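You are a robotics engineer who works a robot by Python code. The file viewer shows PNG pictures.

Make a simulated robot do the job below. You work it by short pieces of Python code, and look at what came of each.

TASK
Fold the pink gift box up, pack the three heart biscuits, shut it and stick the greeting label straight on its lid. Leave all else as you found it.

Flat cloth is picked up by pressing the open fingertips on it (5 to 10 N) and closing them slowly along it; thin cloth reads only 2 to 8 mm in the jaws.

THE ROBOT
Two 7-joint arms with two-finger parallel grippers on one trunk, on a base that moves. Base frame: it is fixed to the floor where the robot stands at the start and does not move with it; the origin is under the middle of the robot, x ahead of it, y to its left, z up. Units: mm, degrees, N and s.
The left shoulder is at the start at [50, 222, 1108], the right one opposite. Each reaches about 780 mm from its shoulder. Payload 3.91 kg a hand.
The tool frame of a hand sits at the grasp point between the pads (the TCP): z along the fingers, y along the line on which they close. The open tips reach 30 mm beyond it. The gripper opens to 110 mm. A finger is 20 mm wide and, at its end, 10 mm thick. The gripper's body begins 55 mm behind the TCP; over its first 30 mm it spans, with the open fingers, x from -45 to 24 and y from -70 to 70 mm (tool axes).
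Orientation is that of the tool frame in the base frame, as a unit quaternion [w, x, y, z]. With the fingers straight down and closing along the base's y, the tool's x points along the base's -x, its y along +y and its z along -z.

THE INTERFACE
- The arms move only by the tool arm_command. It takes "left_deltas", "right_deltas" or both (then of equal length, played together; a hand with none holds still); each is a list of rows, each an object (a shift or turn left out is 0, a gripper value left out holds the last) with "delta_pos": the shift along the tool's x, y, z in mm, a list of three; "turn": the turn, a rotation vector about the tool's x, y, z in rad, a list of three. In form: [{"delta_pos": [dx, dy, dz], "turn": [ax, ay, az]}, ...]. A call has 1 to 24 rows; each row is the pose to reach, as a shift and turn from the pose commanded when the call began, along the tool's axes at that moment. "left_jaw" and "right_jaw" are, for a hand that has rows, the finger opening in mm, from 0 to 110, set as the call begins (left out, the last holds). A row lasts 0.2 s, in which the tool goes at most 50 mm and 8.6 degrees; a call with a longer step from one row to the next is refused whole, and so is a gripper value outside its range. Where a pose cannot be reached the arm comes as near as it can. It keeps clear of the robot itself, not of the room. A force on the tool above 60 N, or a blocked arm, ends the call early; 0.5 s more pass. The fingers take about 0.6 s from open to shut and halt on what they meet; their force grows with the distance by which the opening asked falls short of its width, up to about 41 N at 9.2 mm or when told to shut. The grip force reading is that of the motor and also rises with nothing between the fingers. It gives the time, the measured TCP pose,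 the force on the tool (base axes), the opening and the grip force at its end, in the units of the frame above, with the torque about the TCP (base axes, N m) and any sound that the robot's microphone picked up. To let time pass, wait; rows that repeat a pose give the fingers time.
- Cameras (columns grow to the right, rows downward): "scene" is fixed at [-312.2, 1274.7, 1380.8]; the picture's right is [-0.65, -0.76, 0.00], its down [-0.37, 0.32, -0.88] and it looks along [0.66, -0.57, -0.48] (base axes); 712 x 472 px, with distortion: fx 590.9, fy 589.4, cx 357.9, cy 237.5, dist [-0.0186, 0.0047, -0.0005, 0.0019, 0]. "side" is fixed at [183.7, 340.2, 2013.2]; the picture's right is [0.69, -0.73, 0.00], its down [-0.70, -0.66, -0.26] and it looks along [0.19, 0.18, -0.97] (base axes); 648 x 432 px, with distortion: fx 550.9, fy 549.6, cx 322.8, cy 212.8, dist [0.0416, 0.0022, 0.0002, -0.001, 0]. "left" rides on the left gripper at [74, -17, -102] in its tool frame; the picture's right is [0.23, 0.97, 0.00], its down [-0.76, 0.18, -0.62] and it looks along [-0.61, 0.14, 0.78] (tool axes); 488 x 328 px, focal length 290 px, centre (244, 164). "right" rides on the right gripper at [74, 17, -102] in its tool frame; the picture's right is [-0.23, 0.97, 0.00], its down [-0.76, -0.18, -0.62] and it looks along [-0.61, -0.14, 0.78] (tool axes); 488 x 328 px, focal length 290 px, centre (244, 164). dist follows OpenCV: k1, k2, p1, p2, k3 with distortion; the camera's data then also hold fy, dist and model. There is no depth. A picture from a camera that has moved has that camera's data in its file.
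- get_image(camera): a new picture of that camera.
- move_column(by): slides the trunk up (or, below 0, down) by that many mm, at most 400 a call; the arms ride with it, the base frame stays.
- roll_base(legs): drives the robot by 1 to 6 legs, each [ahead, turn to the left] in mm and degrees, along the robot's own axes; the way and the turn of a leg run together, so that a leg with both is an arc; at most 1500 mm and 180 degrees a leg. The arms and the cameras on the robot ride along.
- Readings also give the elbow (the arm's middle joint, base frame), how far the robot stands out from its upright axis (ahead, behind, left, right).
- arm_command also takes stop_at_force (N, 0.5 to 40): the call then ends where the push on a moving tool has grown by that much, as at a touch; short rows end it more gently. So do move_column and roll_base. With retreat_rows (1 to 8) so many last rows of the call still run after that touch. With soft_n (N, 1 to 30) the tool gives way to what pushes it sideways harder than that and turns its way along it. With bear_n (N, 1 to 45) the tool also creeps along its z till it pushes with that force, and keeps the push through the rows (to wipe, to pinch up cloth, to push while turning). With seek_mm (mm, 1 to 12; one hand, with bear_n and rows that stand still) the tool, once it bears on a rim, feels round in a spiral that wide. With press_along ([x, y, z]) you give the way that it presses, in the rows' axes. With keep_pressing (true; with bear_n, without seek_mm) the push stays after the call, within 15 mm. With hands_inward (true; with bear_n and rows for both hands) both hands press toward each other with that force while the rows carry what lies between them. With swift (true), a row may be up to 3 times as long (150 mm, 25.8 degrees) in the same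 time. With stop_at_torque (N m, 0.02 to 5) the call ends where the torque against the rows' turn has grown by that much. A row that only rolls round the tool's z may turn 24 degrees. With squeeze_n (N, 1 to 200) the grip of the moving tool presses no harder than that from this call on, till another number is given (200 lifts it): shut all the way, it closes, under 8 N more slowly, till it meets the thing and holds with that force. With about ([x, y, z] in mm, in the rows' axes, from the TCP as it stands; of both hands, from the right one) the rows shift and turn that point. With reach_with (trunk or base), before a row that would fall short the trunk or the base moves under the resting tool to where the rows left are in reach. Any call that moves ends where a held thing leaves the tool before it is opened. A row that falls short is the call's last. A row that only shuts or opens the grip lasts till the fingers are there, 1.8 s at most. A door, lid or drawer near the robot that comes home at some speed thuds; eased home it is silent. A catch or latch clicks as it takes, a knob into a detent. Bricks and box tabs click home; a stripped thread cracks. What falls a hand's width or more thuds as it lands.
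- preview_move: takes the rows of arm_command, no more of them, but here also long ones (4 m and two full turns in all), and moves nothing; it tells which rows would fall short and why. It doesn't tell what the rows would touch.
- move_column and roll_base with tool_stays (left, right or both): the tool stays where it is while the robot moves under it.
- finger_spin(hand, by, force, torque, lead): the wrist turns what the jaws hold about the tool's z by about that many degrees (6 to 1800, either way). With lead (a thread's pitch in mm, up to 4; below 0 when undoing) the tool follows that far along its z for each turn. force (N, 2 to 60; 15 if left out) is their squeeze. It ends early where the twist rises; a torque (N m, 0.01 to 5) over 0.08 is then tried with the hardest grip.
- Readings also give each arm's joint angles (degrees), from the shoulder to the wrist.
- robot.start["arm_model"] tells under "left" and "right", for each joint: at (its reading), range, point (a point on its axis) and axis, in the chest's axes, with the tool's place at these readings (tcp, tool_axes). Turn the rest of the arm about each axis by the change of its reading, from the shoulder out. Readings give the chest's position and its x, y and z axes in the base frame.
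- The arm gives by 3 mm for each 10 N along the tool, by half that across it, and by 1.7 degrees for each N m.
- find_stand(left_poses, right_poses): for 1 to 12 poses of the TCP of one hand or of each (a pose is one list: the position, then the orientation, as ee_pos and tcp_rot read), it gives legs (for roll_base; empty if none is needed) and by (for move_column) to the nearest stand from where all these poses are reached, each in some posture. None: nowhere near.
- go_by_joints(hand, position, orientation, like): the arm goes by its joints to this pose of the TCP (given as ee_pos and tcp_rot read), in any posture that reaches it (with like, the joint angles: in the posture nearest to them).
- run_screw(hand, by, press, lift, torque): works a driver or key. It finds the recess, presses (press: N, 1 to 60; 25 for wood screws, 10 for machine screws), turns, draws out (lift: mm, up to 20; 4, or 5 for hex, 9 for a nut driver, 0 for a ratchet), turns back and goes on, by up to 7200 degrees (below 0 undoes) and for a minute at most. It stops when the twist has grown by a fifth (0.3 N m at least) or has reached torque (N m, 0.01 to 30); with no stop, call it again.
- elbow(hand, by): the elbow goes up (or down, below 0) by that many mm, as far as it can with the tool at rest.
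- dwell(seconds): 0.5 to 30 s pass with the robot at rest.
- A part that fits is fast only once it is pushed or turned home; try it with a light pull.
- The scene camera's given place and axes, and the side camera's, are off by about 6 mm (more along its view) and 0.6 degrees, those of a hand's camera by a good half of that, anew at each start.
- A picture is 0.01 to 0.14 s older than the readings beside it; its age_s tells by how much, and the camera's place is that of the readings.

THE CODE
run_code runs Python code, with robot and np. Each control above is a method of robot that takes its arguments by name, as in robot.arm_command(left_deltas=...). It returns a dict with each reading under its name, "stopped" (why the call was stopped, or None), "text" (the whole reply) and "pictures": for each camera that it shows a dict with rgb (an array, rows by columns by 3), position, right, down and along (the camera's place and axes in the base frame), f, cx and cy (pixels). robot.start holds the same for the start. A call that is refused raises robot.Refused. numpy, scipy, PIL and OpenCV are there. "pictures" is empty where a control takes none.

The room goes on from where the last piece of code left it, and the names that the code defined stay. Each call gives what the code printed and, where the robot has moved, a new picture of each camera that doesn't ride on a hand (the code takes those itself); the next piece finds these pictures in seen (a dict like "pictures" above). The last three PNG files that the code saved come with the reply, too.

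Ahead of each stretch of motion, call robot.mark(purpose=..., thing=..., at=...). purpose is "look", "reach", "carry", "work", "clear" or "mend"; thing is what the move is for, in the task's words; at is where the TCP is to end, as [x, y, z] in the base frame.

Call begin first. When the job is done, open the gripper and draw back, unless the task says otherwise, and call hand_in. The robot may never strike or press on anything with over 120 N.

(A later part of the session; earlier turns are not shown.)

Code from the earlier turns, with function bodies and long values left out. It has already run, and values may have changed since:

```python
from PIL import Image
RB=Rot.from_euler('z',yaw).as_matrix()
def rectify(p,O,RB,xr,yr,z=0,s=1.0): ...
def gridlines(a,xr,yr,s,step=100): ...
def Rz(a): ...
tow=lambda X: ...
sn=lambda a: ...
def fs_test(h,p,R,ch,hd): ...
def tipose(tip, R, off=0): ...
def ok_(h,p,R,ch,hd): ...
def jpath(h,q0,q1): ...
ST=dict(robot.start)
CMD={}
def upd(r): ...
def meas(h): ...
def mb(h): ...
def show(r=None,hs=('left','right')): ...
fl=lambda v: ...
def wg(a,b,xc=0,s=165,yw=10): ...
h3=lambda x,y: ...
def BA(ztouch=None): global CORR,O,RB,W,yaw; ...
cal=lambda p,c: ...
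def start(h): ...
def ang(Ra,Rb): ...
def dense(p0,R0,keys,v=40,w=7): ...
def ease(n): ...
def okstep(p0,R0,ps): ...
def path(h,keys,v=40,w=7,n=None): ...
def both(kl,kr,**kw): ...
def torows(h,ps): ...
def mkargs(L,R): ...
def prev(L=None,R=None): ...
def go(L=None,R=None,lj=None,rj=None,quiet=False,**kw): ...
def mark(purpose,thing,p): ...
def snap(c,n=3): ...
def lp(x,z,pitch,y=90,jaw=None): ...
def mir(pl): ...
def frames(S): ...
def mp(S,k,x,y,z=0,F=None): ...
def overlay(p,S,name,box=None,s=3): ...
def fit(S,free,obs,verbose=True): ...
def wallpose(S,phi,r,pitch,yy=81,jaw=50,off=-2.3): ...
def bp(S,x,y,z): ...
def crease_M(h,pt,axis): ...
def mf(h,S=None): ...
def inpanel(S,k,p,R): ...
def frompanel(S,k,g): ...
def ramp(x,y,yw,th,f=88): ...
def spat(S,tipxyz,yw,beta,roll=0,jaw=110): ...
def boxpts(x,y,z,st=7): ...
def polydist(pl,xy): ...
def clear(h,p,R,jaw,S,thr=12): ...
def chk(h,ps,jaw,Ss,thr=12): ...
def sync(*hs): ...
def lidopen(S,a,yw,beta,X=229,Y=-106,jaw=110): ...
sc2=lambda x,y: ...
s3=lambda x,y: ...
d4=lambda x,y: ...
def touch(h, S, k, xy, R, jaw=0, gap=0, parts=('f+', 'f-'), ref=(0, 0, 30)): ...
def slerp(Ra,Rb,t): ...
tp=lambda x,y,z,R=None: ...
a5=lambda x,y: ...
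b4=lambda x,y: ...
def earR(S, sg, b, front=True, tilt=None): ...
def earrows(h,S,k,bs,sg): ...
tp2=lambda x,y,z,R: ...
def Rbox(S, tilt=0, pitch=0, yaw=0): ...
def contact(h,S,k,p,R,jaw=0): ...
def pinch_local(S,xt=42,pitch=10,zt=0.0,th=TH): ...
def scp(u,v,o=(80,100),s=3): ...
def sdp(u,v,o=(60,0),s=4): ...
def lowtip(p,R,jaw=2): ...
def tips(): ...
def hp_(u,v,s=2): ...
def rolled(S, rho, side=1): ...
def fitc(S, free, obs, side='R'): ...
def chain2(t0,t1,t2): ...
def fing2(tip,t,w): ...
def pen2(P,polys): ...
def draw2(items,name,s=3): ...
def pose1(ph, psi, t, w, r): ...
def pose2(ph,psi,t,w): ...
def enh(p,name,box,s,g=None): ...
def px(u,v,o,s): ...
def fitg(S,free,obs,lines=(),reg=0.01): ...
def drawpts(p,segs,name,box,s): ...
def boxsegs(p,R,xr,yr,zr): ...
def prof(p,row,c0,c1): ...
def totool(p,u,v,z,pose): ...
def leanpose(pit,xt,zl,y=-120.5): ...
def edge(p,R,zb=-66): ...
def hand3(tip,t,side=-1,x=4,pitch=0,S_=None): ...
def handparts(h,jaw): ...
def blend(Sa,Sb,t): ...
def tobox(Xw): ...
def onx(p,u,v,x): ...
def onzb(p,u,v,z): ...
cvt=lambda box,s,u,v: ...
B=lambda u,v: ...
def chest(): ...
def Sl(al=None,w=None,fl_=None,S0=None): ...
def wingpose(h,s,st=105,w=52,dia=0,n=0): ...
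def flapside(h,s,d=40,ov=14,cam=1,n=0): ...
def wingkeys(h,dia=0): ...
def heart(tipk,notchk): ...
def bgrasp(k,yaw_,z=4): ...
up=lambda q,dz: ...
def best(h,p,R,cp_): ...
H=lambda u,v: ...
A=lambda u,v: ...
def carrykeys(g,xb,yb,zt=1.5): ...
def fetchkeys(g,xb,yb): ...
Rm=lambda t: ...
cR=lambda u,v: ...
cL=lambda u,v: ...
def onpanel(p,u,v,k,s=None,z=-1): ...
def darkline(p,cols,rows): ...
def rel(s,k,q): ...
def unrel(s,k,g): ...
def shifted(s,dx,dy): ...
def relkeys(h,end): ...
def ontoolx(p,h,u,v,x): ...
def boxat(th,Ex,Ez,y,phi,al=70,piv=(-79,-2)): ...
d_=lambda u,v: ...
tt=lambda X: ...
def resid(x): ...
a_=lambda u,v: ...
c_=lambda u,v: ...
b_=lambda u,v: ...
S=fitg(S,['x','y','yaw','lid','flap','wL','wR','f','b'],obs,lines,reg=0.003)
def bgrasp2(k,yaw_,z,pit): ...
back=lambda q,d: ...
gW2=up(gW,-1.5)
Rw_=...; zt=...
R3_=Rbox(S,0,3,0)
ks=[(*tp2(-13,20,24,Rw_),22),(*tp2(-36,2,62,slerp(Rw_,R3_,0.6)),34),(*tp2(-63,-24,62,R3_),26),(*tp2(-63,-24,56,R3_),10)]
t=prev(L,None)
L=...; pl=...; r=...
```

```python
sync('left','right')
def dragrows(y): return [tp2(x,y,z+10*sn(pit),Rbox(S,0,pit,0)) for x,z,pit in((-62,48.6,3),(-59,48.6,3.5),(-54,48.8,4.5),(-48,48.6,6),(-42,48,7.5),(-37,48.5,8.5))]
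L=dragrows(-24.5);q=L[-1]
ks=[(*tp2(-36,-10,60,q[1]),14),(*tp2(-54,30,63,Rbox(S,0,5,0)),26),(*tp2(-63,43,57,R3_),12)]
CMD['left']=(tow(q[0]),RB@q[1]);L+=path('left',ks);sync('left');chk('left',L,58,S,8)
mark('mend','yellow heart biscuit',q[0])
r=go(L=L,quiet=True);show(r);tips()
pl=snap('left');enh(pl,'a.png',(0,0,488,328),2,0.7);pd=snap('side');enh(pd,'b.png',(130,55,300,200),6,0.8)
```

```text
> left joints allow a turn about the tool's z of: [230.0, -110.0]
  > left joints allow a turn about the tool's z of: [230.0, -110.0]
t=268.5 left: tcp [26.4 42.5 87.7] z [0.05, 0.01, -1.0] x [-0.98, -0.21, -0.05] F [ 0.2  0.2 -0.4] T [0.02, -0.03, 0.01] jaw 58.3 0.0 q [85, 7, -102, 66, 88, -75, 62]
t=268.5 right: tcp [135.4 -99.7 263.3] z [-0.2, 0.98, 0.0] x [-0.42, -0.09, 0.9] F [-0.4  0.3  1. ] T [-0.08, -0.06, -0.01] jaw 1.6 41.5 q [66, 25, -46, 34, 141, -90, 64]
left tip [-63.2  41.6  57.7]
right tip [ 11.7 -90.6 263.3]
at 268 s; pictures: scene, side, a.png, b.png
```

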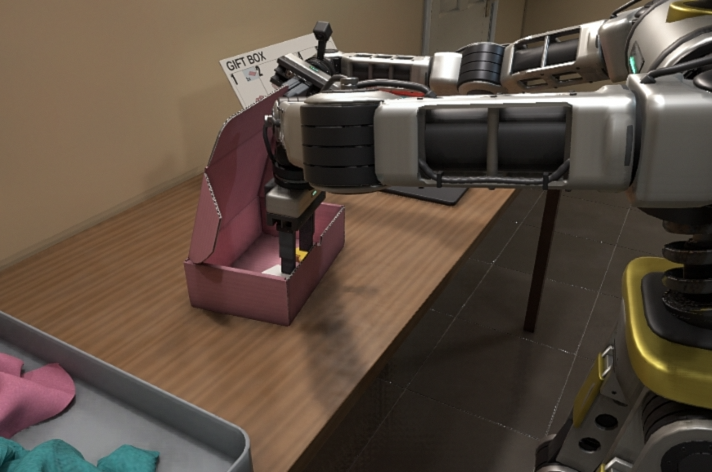

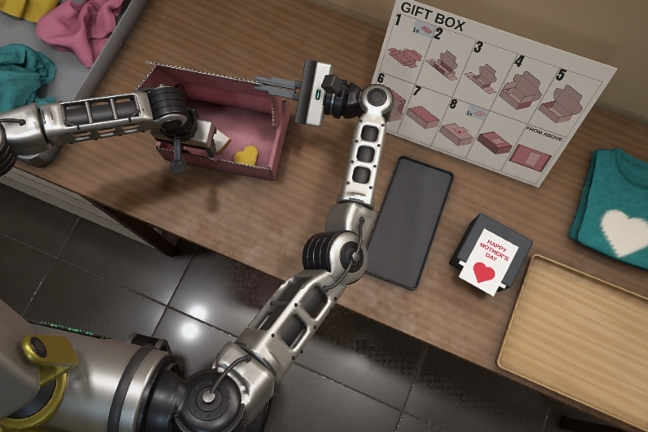

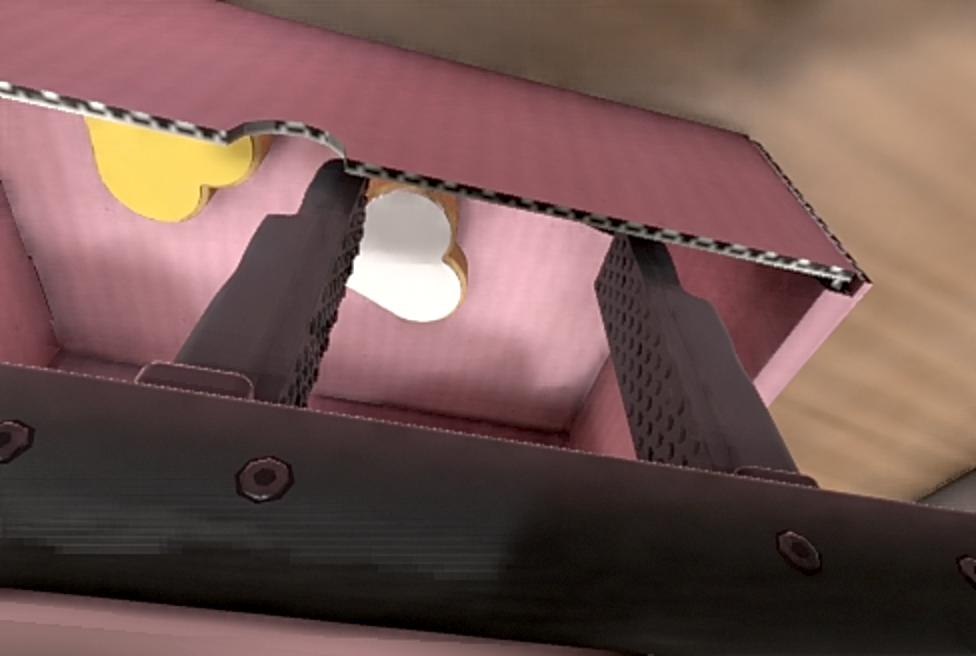

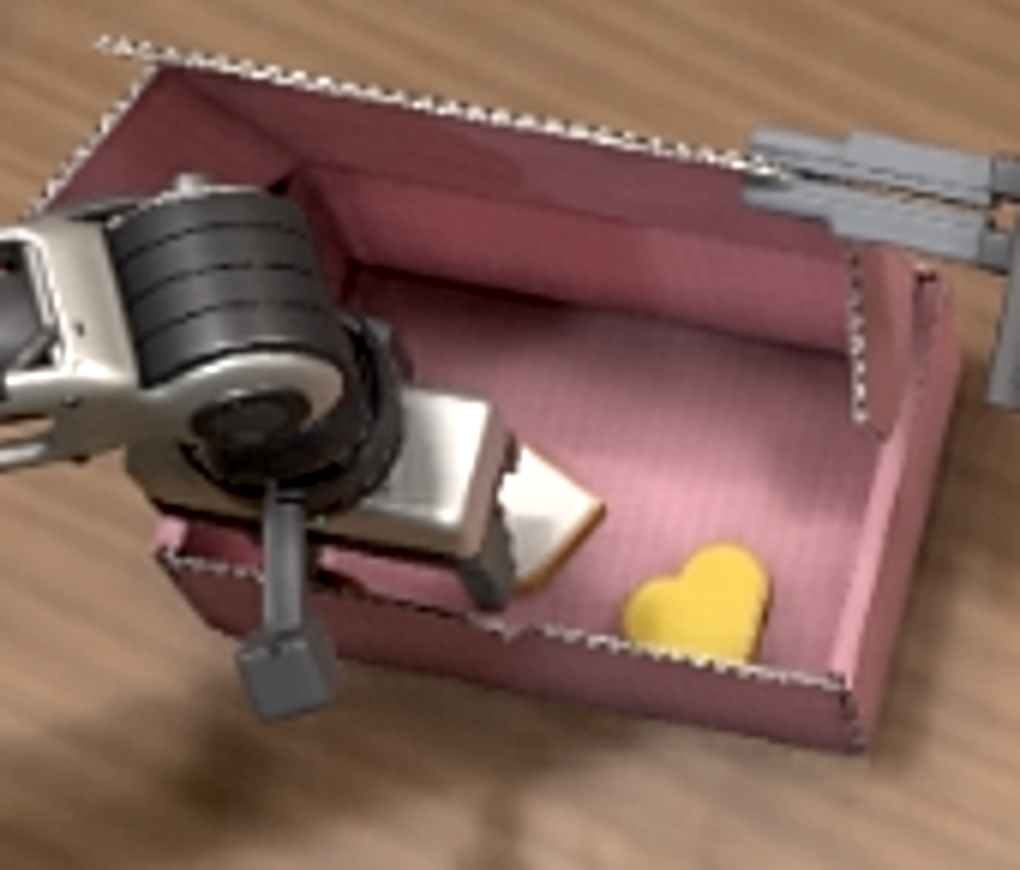

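```python
print('yellow apex',onzb(pl,*d_(168,222),11),'side lobe',onzb(pl,*d_(257,150),11),'notch',onzb(pl,*d_(203,186),11))
L=[tp2(-63,44,53,R3_),tp2(-63,44,50,R3_)]+dragrows(44)+[tp2(-35,46,56,Rbox(S,0,8.5,0)),tp2(-35,50,64,Rbox(S,0,8.5,0))]
chk('left',L,58,S,7)
mark('mend','red heart biscuit',L[-3][0])
r=go(L=L,quiet=True);show(r);tips()
pl=snap('left');overlay(pl,S,'a.png',None,2);pr=snap('right');enh(pr,'b.png',(80,100,260,260),6,0.8)
```

```text
yellow apex [ -9.6 -57.5  11. ] side lobe [-43.4 -27.1  11. ] notch [-26.6 -44.6  11. ]
  > left joints allow a turn about the tool's z of: [230.0, -110.0]
  > left joints allow a turn about the tool's z of: [230.0, -110.0]
t=270.9 left: tcp [48.7 56.1 95.1] z [0.15, 0.03, -0.99] x [-0.96, -0.22, -0.15] F [ 0.1 -0.5 -0.8] T [-0.01, 0.01, -0.01] jaw 58.3 0.1 q [85, 8, -102, 66, 83, -72, 63]
t=270.9 right: tcp [135.4 -99.7 263.3] z [-0.2, 0.98, 0.0] x [-0.42, -0.09, 0.9] F [-0.8 -0.4  0.1] T [-0.0, -0.01, 0.0] jaw 1.6 41.0 q [66, 25, -46, 34, 141, -90, 64]
left tip [-35.6  50.1  65.4]
right tip [ 11.7 -90.6 263.3]
at 271 s; pictures: scene, side, a.png, b.png
```

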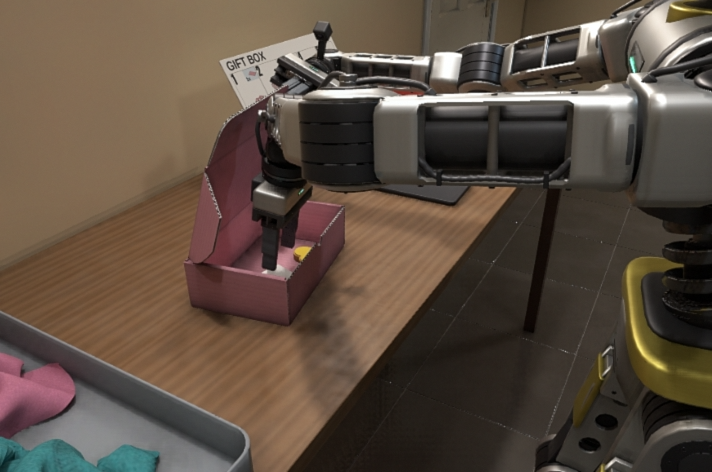

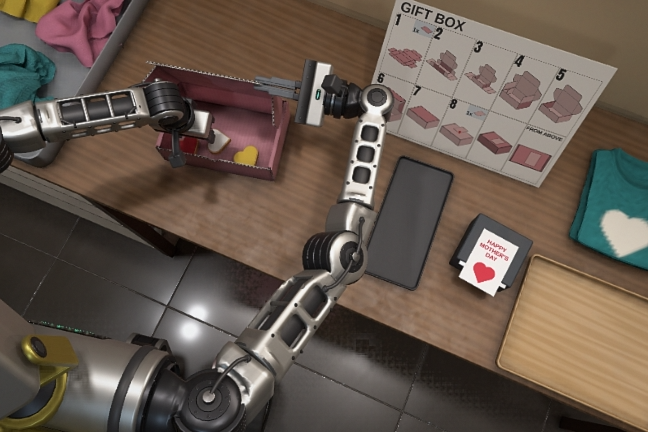

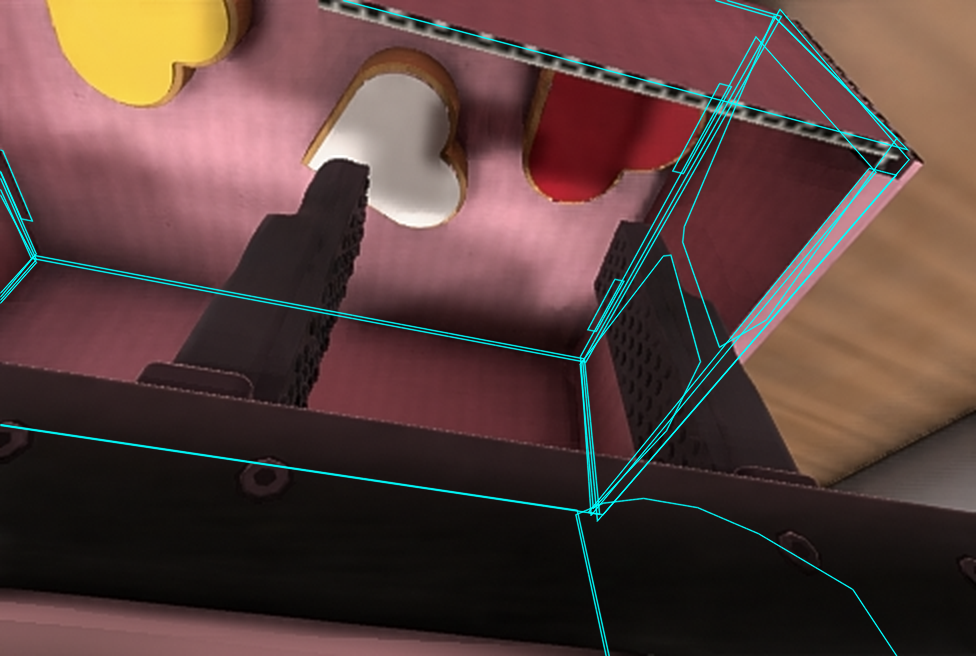

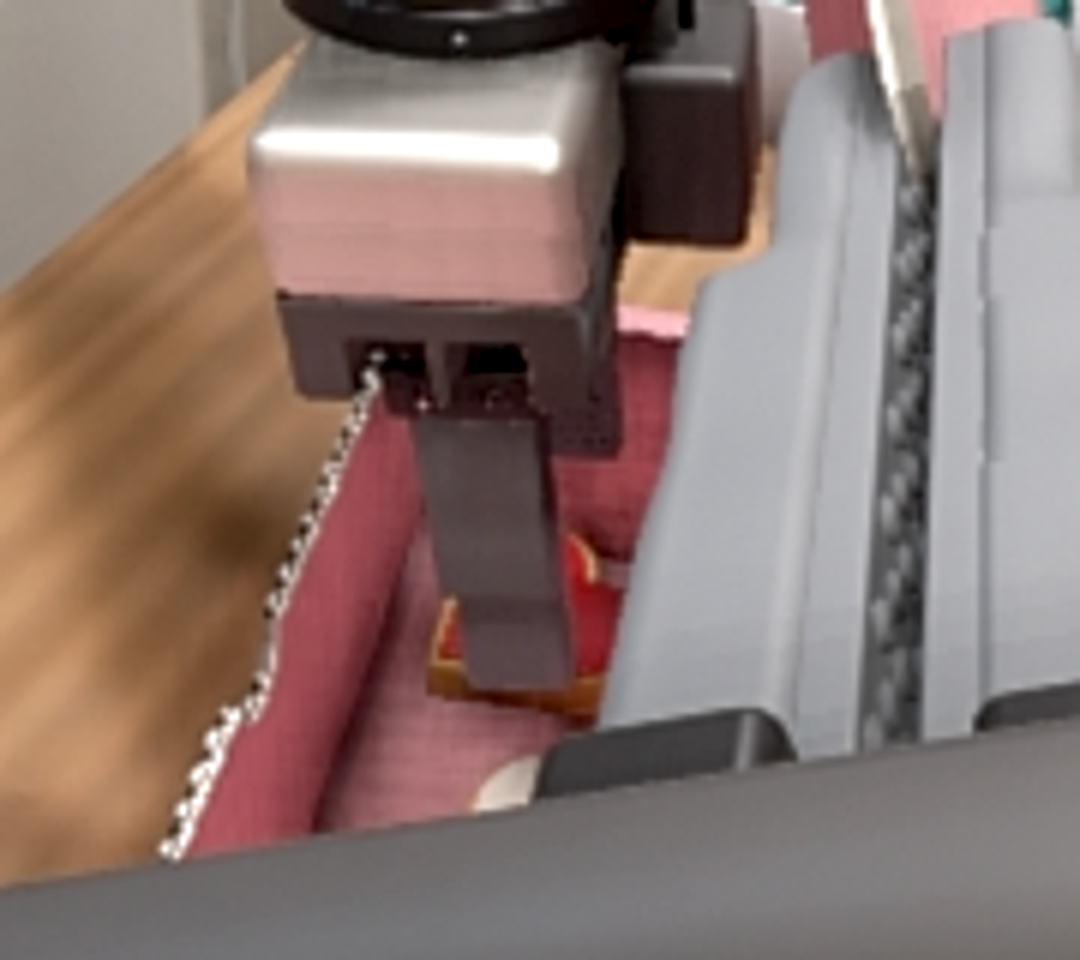

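```python
pl=snap('left',6)
xr,yr=(-85,60),(-90,130)
a=gridlines(rectify(pl,tow(bp(S,0,0,0)),RB@Rz(S['yaw']),xr,yr,z=11,s=5),xr,yr,5,20)
Image.fromarray((np.clip(a/255.*1.5,0,1)**0.8*255).astype(np.uint8)).save('a.png')
print('wall foot',[np.round(onzb(pl,*d_(*uv),0),1).tolist() for uv in((668,172),(645,215),(582,358))])
enh(pl,'b.png',(240,10,400,130),7,0.6)
```

```text
wall foot [[-25.0, 114.1, 0.0], [-6.3, 114.0, -0.0], [77.2, 119.9, 0.0]]
at 271 s; pictures: a.png, b.png
```

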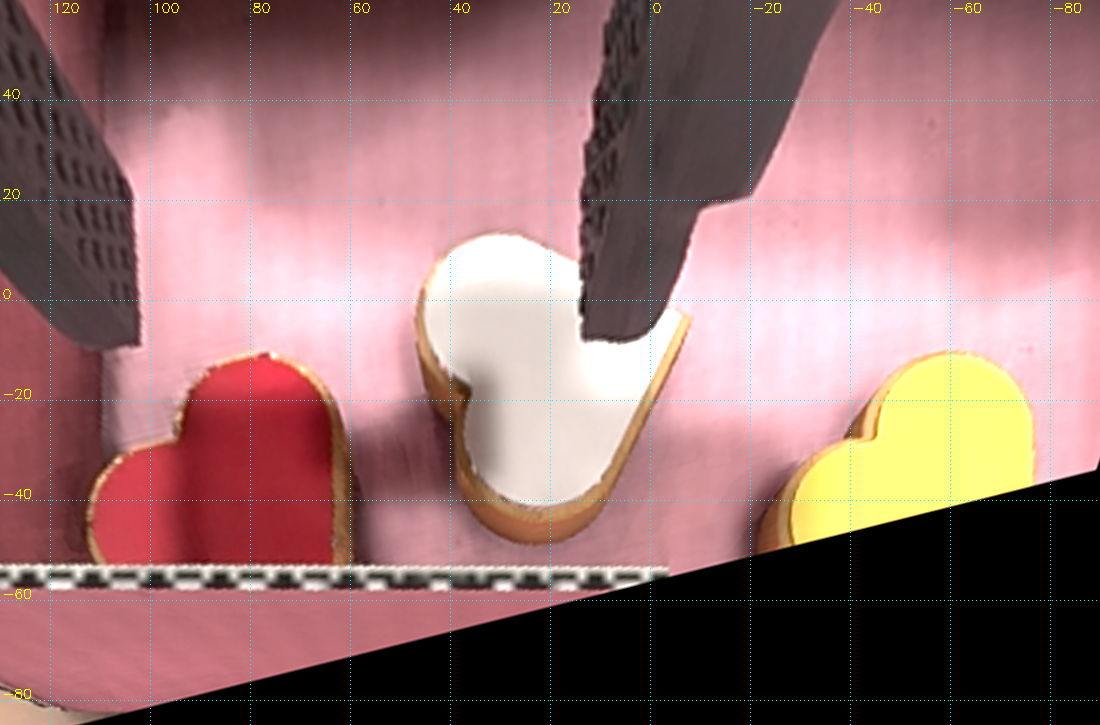

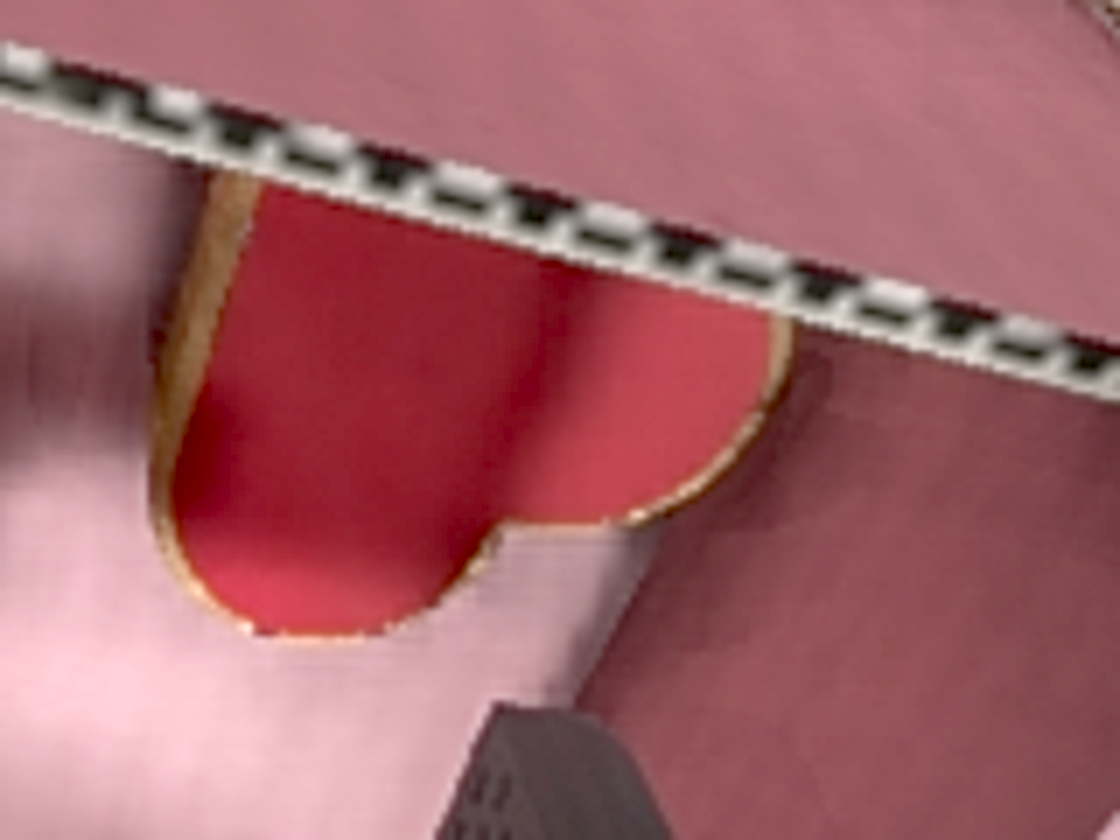

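```python
Rq=Rbox(S,-1.5,10,0)
L=path('left',[(*tp2(-22,73,44,Rq),24),(*tp2(-14,78.3,17,Rq),14)]);chk('left',L,40,S,6)
mark('mend','red heart biscuit',tp2(-14,78.3,4,Rq)[0])
r=go(L=L,lj=40,quiet=True);tips()
pl=snap('left');enh(pl,'a.png',(140,20,400,200),4,0.6)
print('finger tips in box',[np.round(tobox(tow(mb('left')[0]+mb('left')[1]@np.array([10,y,30]))),1).tolist() for y in(-30,-20,20,30)])
```

```text
left 2 [('f+', 'sL', 4), ('f+', 'iL', 3)]
left 3 [('f+', 'sL', 2), ('f+', 'iL', 1)]
left 4 [('f+', 'sL', 2), ('f+', 'iL', 1)]
  > left joints allow a turn about the tool's z of: [230.0, -110.0]
left tip [-13.9  78.7  17.5]
right tip [ 11.7 -90.6 263.3]
finger tips in box [[-23.8, 48.8, 15.0], [-23.8, 58.8, 15.3], [-23.8, 98.8, 16.2], [-23.8, 108.8, 16.5]]
at 272 s; pictures: scene, side, a.png
```

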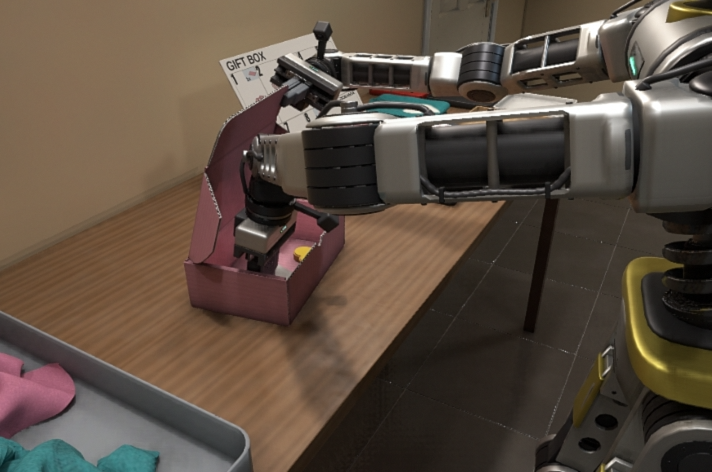

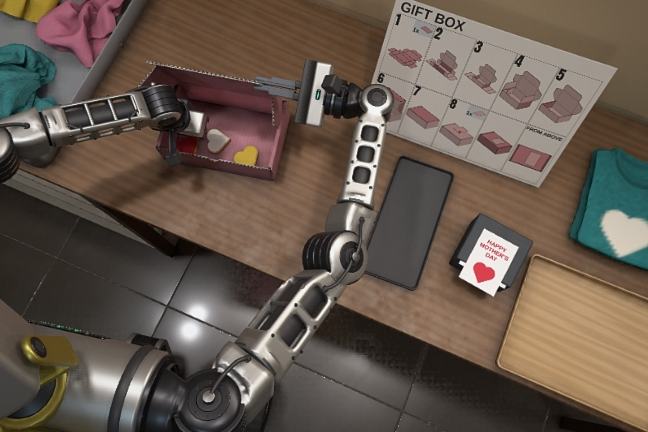

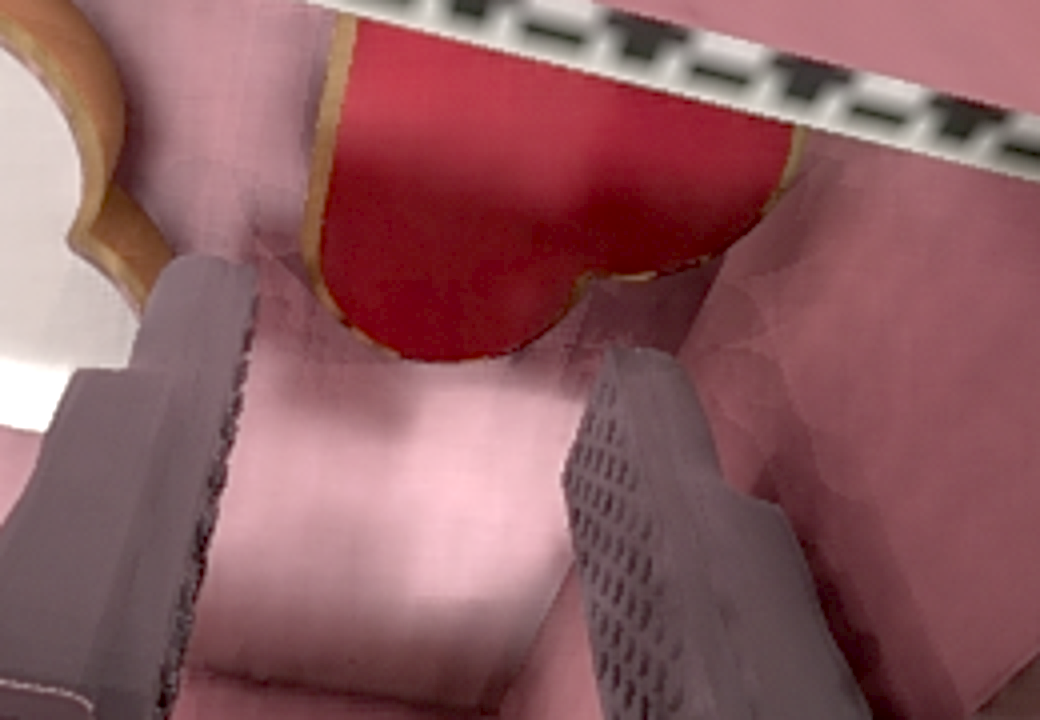

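```python
e_=lambda u,v:cvt((140,20),4,u,v)
print('fingers',onzb(pl,*e_(255,266),15.3),onzb(pl,*e_(608,350),16.2),onzb(pl,*e_(668,356),18))
print('red notch',onzb(pl,*e_(588,281),10.5),'left side',onzb(pl,*e_(308,230),10.5),'apex',onzb(pl,*e_(440,362),11),'side lobe rear',onzb(pl,*e_(650,281),10.5),'white',onzb(pl,*e_(140,305),10.5));show(None)
```

```text
fingers [-23.   56.9  15.3] [-22.1  99.7  16.2] [-24.2 106.2  18. ]
red notch [-27.1  95.9  10.5] left side [-26.   62.2  10.5] apex [-11.5  81.5  11. ] side lobe rear [-28.9 103.   10.5] white [-10.7  43.7  10.5]
t=272.3 left: tcp [63.  87.7 47.1] z [0.17, 0.06, -0.98] x [-0.96, -0.21, -0.18] F [-0.1  0.5  0.3] T [0.01, 0.02, 0.01] jaw 40.3 0.2 q [81, 7, -106, 59, 81, -66, 58]
t=272.3 right: tcp [135.4 -99.7 263.3] z [-0.2, 0.98, 0.0] x [-0.42, -0.09, 0.9] F [-0.8  1.   0.5] T [0.02, -0.01, -0.02] jaw 1.6 40.9 q [66, 25, -46, 34, 141, -90, 64]
at 272 s; pictures: none, as the robot has not moved
```

```python
L=[tp2(-15.5,78.3,z,Rq) for z in(13,9,5.5,3.5)]
r=go(L=L,stop_at_force=4,quiet=True);tips()
if not r['stopped']:
    r=go(L=[L[-1]],lj=0,squeeze_n=8,quiet=True);show(None,('left',))
    if 28<ST['left_grip_width']<37:
        L=[tp2(-15.5,y,z,Rq) for y,z in((77,5),(73,5.5),(69,5),(67,3.8))]
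        r=go(L=L,quiet=True);show(r,('left',))
pl=snap('left');enh(pl,'a.png',(140,20,400,200),4,0.6)
```

```text
> left joints allow a turn about the tool's z of: [230.0, -110.0]
left tip [-15.7  78.    5.7]
right tip [ 11.7 -90.6 263.3]
  > left joints allow a turn about the tool's z of: [230.0, -110.0]
t=274.4 left: tcp [61.2 86.2 35.4] z [0.17, 0.06, -0.98] x [-0.96, -0.21, -0.18] F [ 0.1 -0.   0.2] T [0.0, 0.03, 0.02] jaw 32.4 5.0 q [80, 7, -106, 58, 80, -65, 58]
  > left joints allow a turn about the tool's z of: [230.0, -110.0]
  > left joints allow a turn about the tool's z of: [230.0, -110.0]
t=275.6 left: tcp [65.2 74.8 33.3] z [0.17, 0.06, -0.98] x [-0.96, -0.21, -0.18] F [1.  0.1 0.6] T [-0.01, -0.01, 0.05] jaw 32.4 5.3 q [79, 5, -106, 56, 80, -66, 58]
at 276 s; pictures: scene, side, a.png
```

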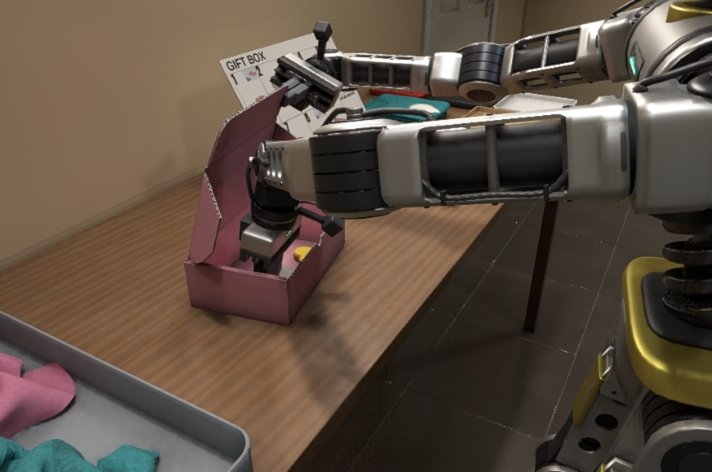

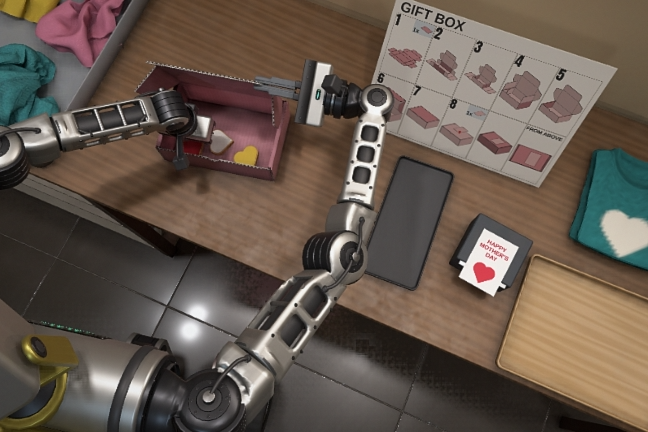

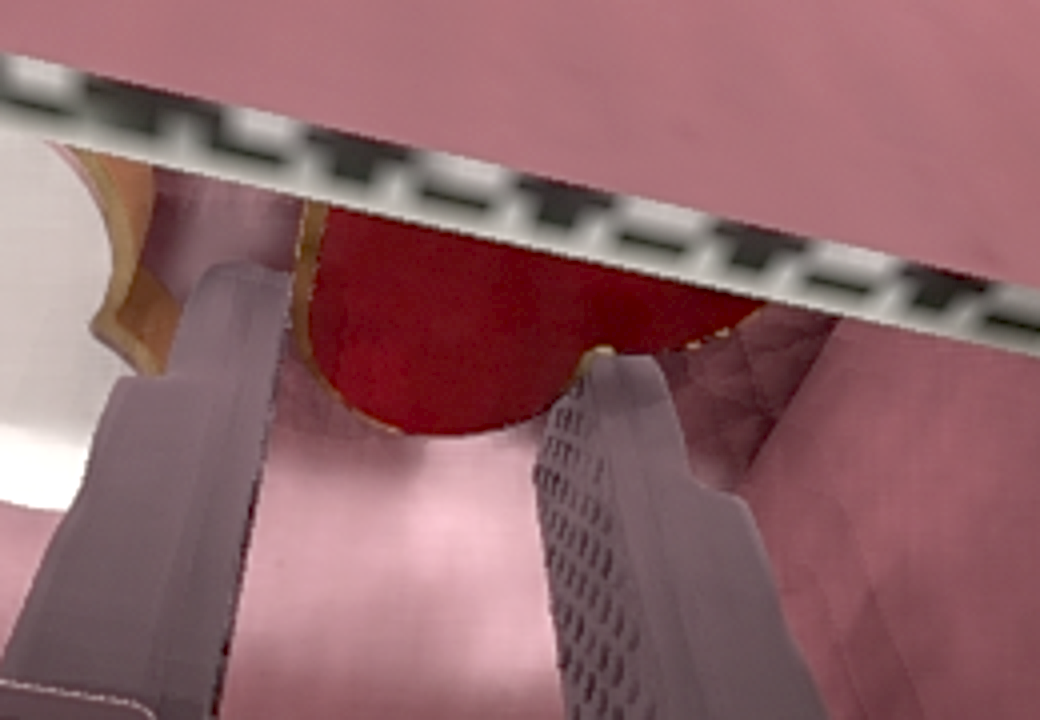

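```python
WQ=dict(w=48,dia=15)
def wingq(s,out=0,n=0):
    p,R=wingpose('left',s,st=100,n=n,**WQ);return p-out*R[:,2],R
hv=wingq(S,45);print(tobox(tow(hv[0]+30*hv[1][:,2])),Rz(-S['yaw'])@hv[1])
ks=[(*tp2(-18,67,24,Rq),20),(*tp2(-42,72,85,slerp(Rq,hv[1],0.15)),40),(*tp2(-52,108,150,slerp(Rq,hv[1],0.55)),40),(*wingq(S,62),35),(*hv,16)]
L=[start('left')]+path('left',ks);print(len(L));chk('left',L,38,S,9);t=prev(L,None)
if 'every row is in reach' in t:
    mark('mend','left wing of the lid',hv[0])
    r=go(L=L,lj=38,squeeze_n=200,quiet=True);show(r)
    pl=snap('left');overlay(pl,S,'a.png',None,2);pd=snap('side');overlay(pd,S,'b.png',(130,55,300,200),6)
```

```text
[ -9.9 149.8 199.5] [[-0.6  0.6  0.5]
 [ 0.6  0.8 -0.2]
 [-0.5  0.2 -0.9]]
12
left 0 [('f+', 'table', 5), ('f+', 'base', 3), ('f-', 'table', 3), ('f-', 'base', 1)]
PREVIEW 12 0 every row is in reach
  > left joints allow a turn about the tool's z of: [200.0, -150.0]
  > left joints allow a turn about the tool's z of: [200.0, -150.0]
t=278.6 left: tcp [ 40.  161.9 226.5] z [0.52, -0.06, -0.85] x [-0.75, 0.46, -0.48] F [ 0.3 -0.2  1. ] T [-0.02, 0.02, 0.01] jaw 37.4 0.0 q [102, 37, -103, 98, 75, -61, 28]
t=278.6 right: tcp [135.4 -99.7 263.4] z [-0.2, 0.98, 0.0] x [-0.42, -0.09, 0.9] F [-0.7  0.6  1.9] T [-0.03, -0.02, 0.02] jaw 1.6 40.9 q [66, 25, -46, 35, 141, -90, 64]
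at 279 s; pictures: scene, side, a.png, b.png
```

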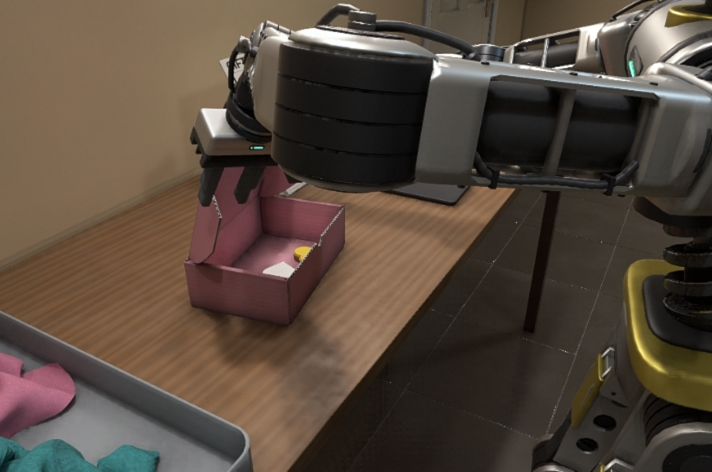

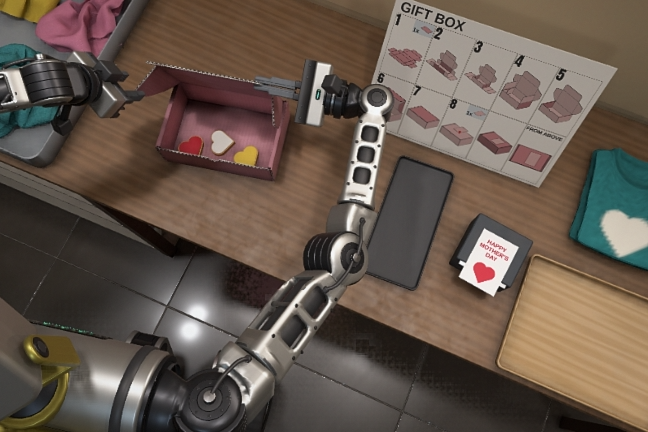

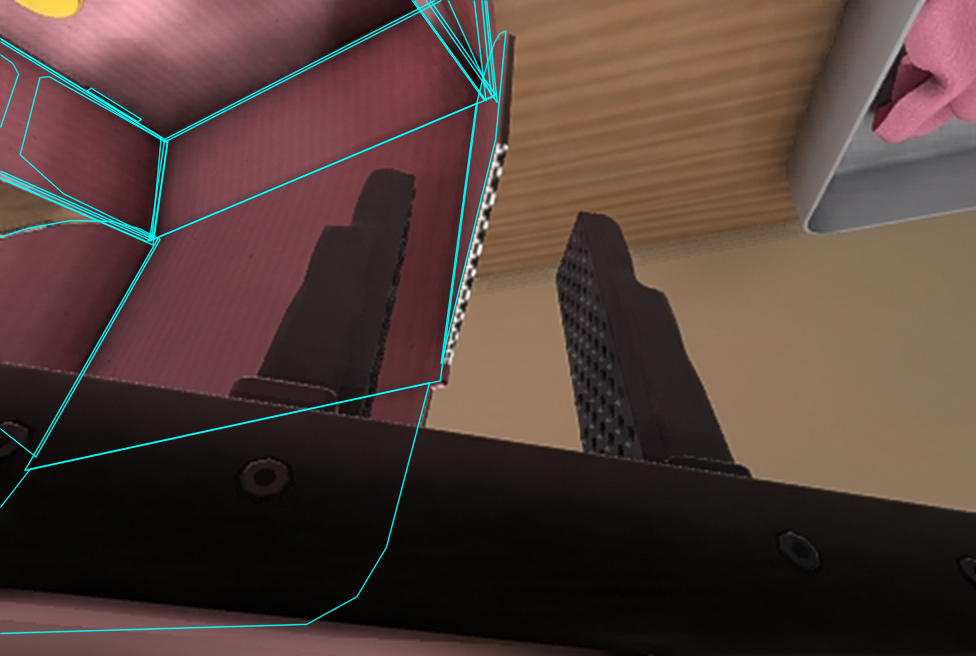

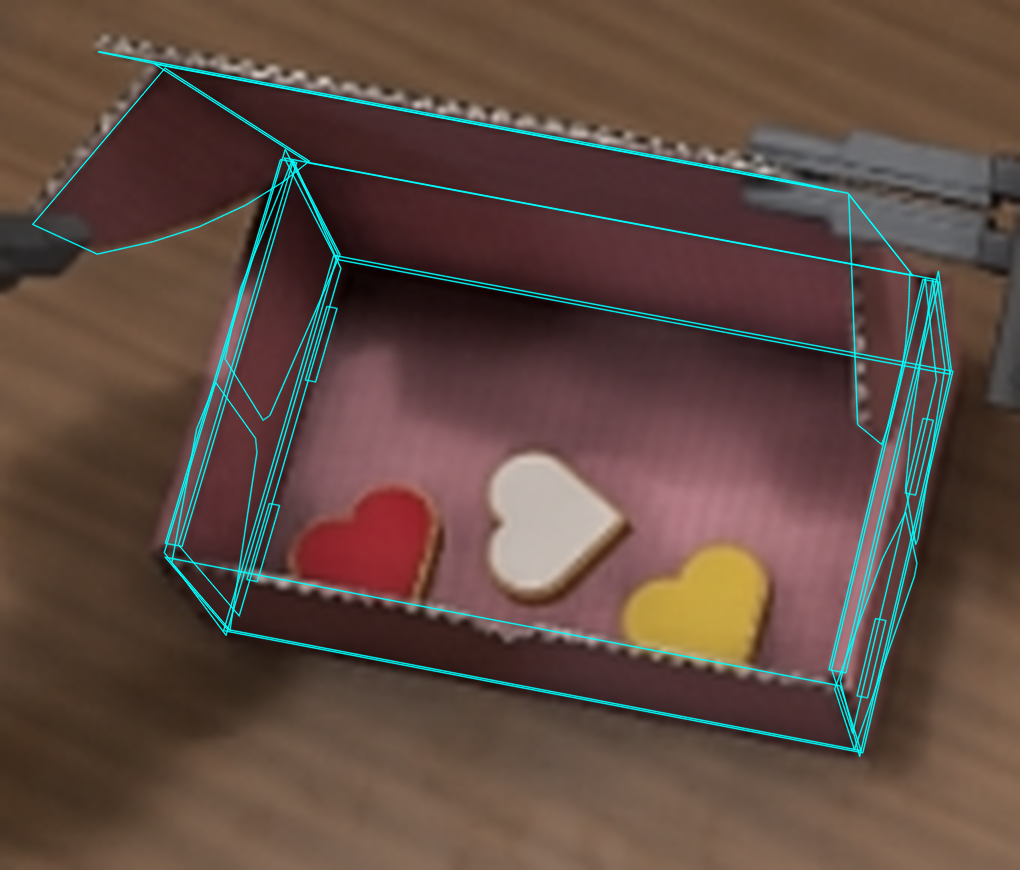

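```python
gq=wingq(S,0,-0.5)
L=path('left',[(*gq,16)])
r=go(L=L,lj=20,quiet=True)
r=go(L=[gq],lj=0,squeeze_n=25,quiet=True);show(None)
if 1<ST['left_grip_width']<4:
    w0=S['wL'];ts=ease(8);Ss=[dict(S,wL=w0+(93-w0)*t) for t in ts]
    L=[wingq(s,0,-0.5) for s in Ss];chk('left',L[-1:],2,Ss[-1],9)
    mark('mend','left wing of the lid',L[-1][0])
    r=go(L=L,quiet=True);show(r);S=Ss[-1]
pl=snap('left');overlay(pl,S,'a.png',None,2);pd=snap('side');overlay(pd,S,'b.png',(130,55,300,200),6);pr=snap('right');overlay(pr,S,'c.png',None,2)
```

```text
> left joints allow a turn about the tool's z of: [200.0, -150.0]
  > left joints allow a turn about the tool's z of: [200.0, -150.0]
t=280.7 left: tcp [ 63.8 159.7 186. ] z [0.51, -0.06, -0.86] x [-0.75, 0.46, -0.48] F [-0.2  0.9 -0.2] T [0.03, 0.02, -0.02] jaw 2.2 41.0 q [97, 33, -105, 92, 72, -56, 28]
t=280.7 right: tcp [135.4 -99.6 263.4] z [-0.2, 0.98, 0.0] x [-0.42, -0.09, 0.9] F [-0.4  0.6  2.8] T [-0.05, -0.07, 0.01] jaw 1.6 40.7 q [66, 25, -46, 35, 141, -90, 64]
left 0 [('f+', 'wL', 0), ('f-', 'wL', 0)]
  > left joints allow a turn about the tool's z of: [260.0, -160.0]
  > left joints allow a turn about the tool's z of: [260.0, -160.0]
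t=282.6 left: tcp [ 61.  119.7 183.5] z [0.53, 0.13, -0.84] x [-0.81, -0.23, -0.55] F [-0.2 -1.2 -0.4] T [0.06, -0.08, -0.17] jaw 2.1 25.0 q [95, 23, -102, 92, 61, -71, 81]
t=282.6 right: tcp [135.7 -99.5 263.4] z [-0.2, 0.98, 0.0] x [-0.42, -0.09, 0.9] F [-0.1  1.5  1. ] T [0.09, -0.04, -0.06] jaw 1.6 41.4 q [66, 25, -46, 35, 141, -89, 64]
at 283 s; pictures: scene, side, a.png, b.png, c.png
```

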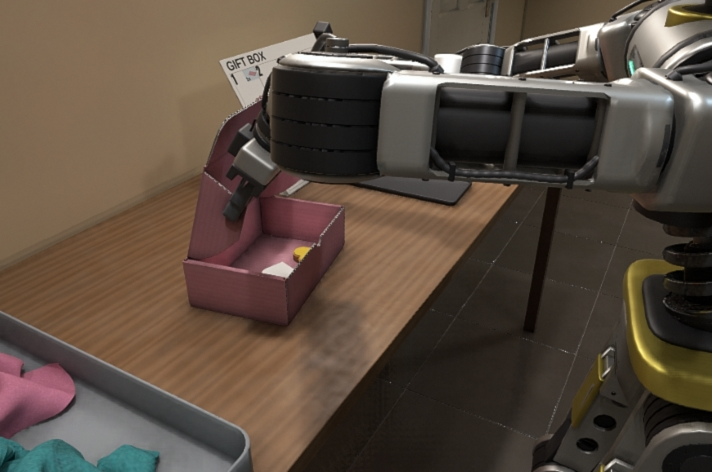

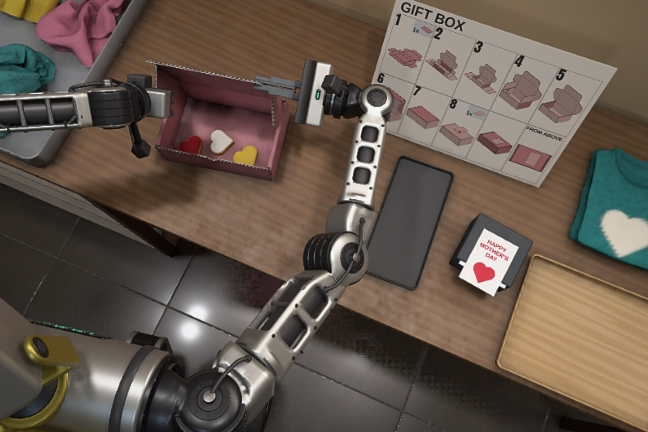

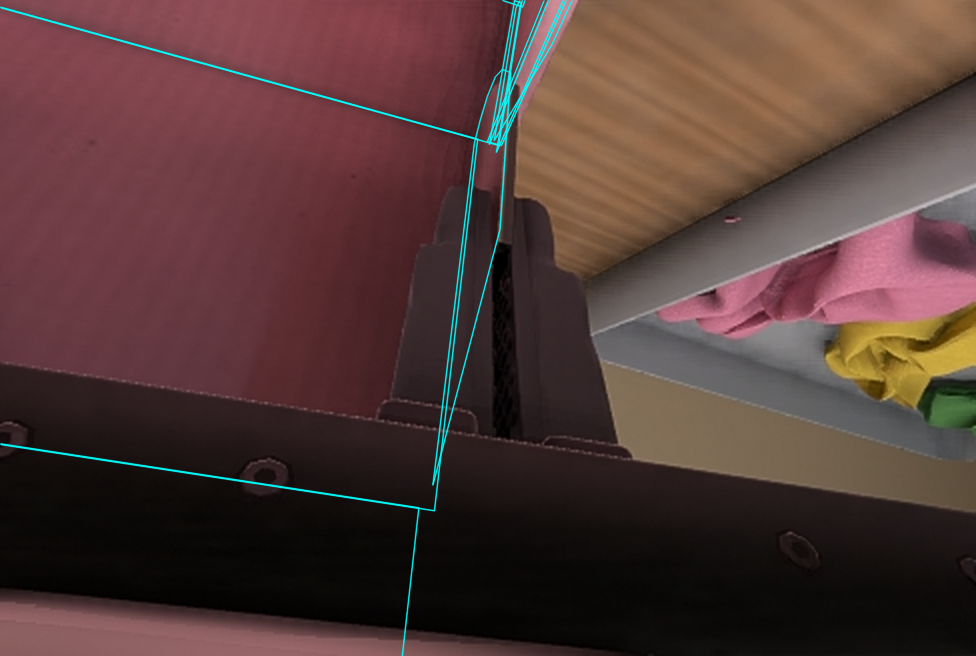

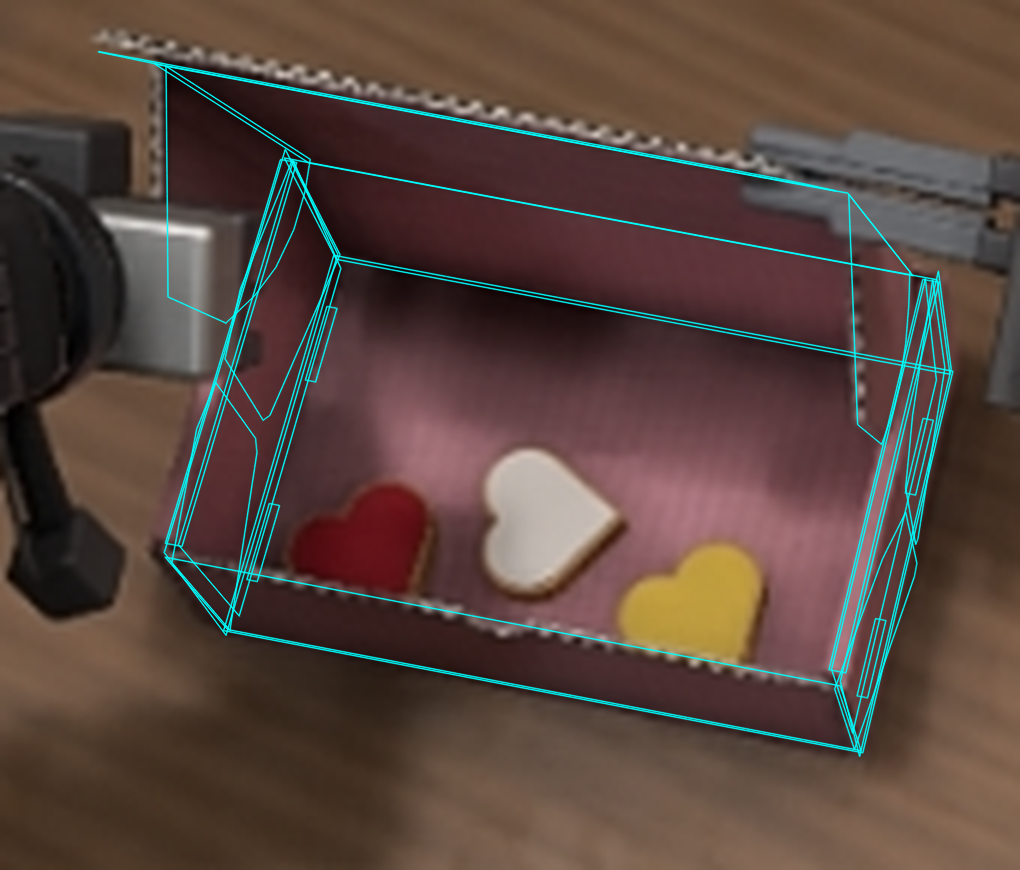

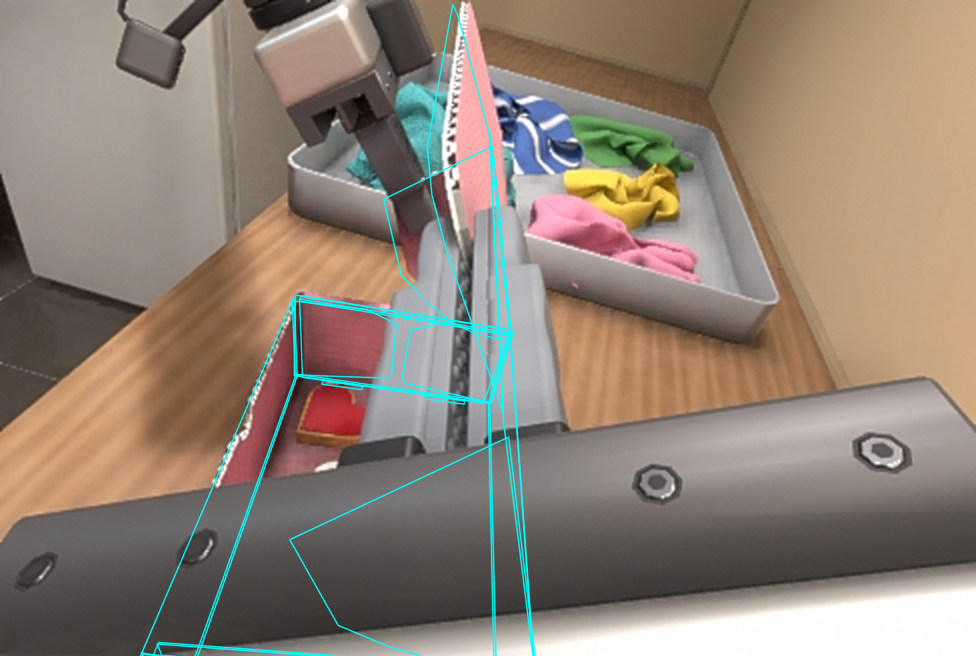

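```python
S=shifted(S,1.2,2.0);S['yaw']-=0.3
gl_=rel(S,'lid',start('left'));gr_=rel(S,'lid',start('right'));al0=180-S['b']-S['lid']
ts=ease(10);Ss=[shifted(Sl(al0+(48-al0)*t),-42*t,0) for t in ts]
L=[unrel(s,'lid',gl_) for s in Ss];R=[unrel(s,'lid',gr_) for s in Ss];chk('left',L[-1:],2,Ss[-1],9);t=prev(L,R)
if 'every row is in reach' in t:
    mark('work','lid of the gift box',R[-1][0])
    r=go(L=L,R=R);S=Ss[-1]
pl=snap('left');overlay(pl,S,'a.png',None,2);pd=snap('side');overlay(pd,S,'b.png',(120,70,290,215),6);pr=snap('right');overlay(pr,S,'c.png',None,2)
```

```text
left 0 [('f+', 'wL', -1), ('f-', 'wL', 1)]
PREVIEW 10 10 every row is in reach
  > left joints allow a turn about the tool's z of: [320.0, -140.0]
  > right joints allow a turn about the tool's z of: [140.0, -230.0]
t=285.1 left: tcp [-12.3 103.1 151.6] z [0.84, 0.2, -0.51] x [-0.48, -0.17, -0.86] F [ 5.2  3.2 28.2] T [0.15, -0.34, 0.04] jaw 2.5 24.3 q [87, 25, -114, 116, 17, -85, 115]
t=285.1 right: tcp [  24.  -123.2  239.9] z [-0.2, 0.98, 0.04] x [-0.78, -0.18, 0.6] F [ 1.2  1.6 35.6] T [0.49, -1.28, -0.15] jaw 12.8 37.1 q [40, 43, -36, 79, 144, -73, 42]
at 285 s; pictures: scene, side, a.png, b.png, c.png
```

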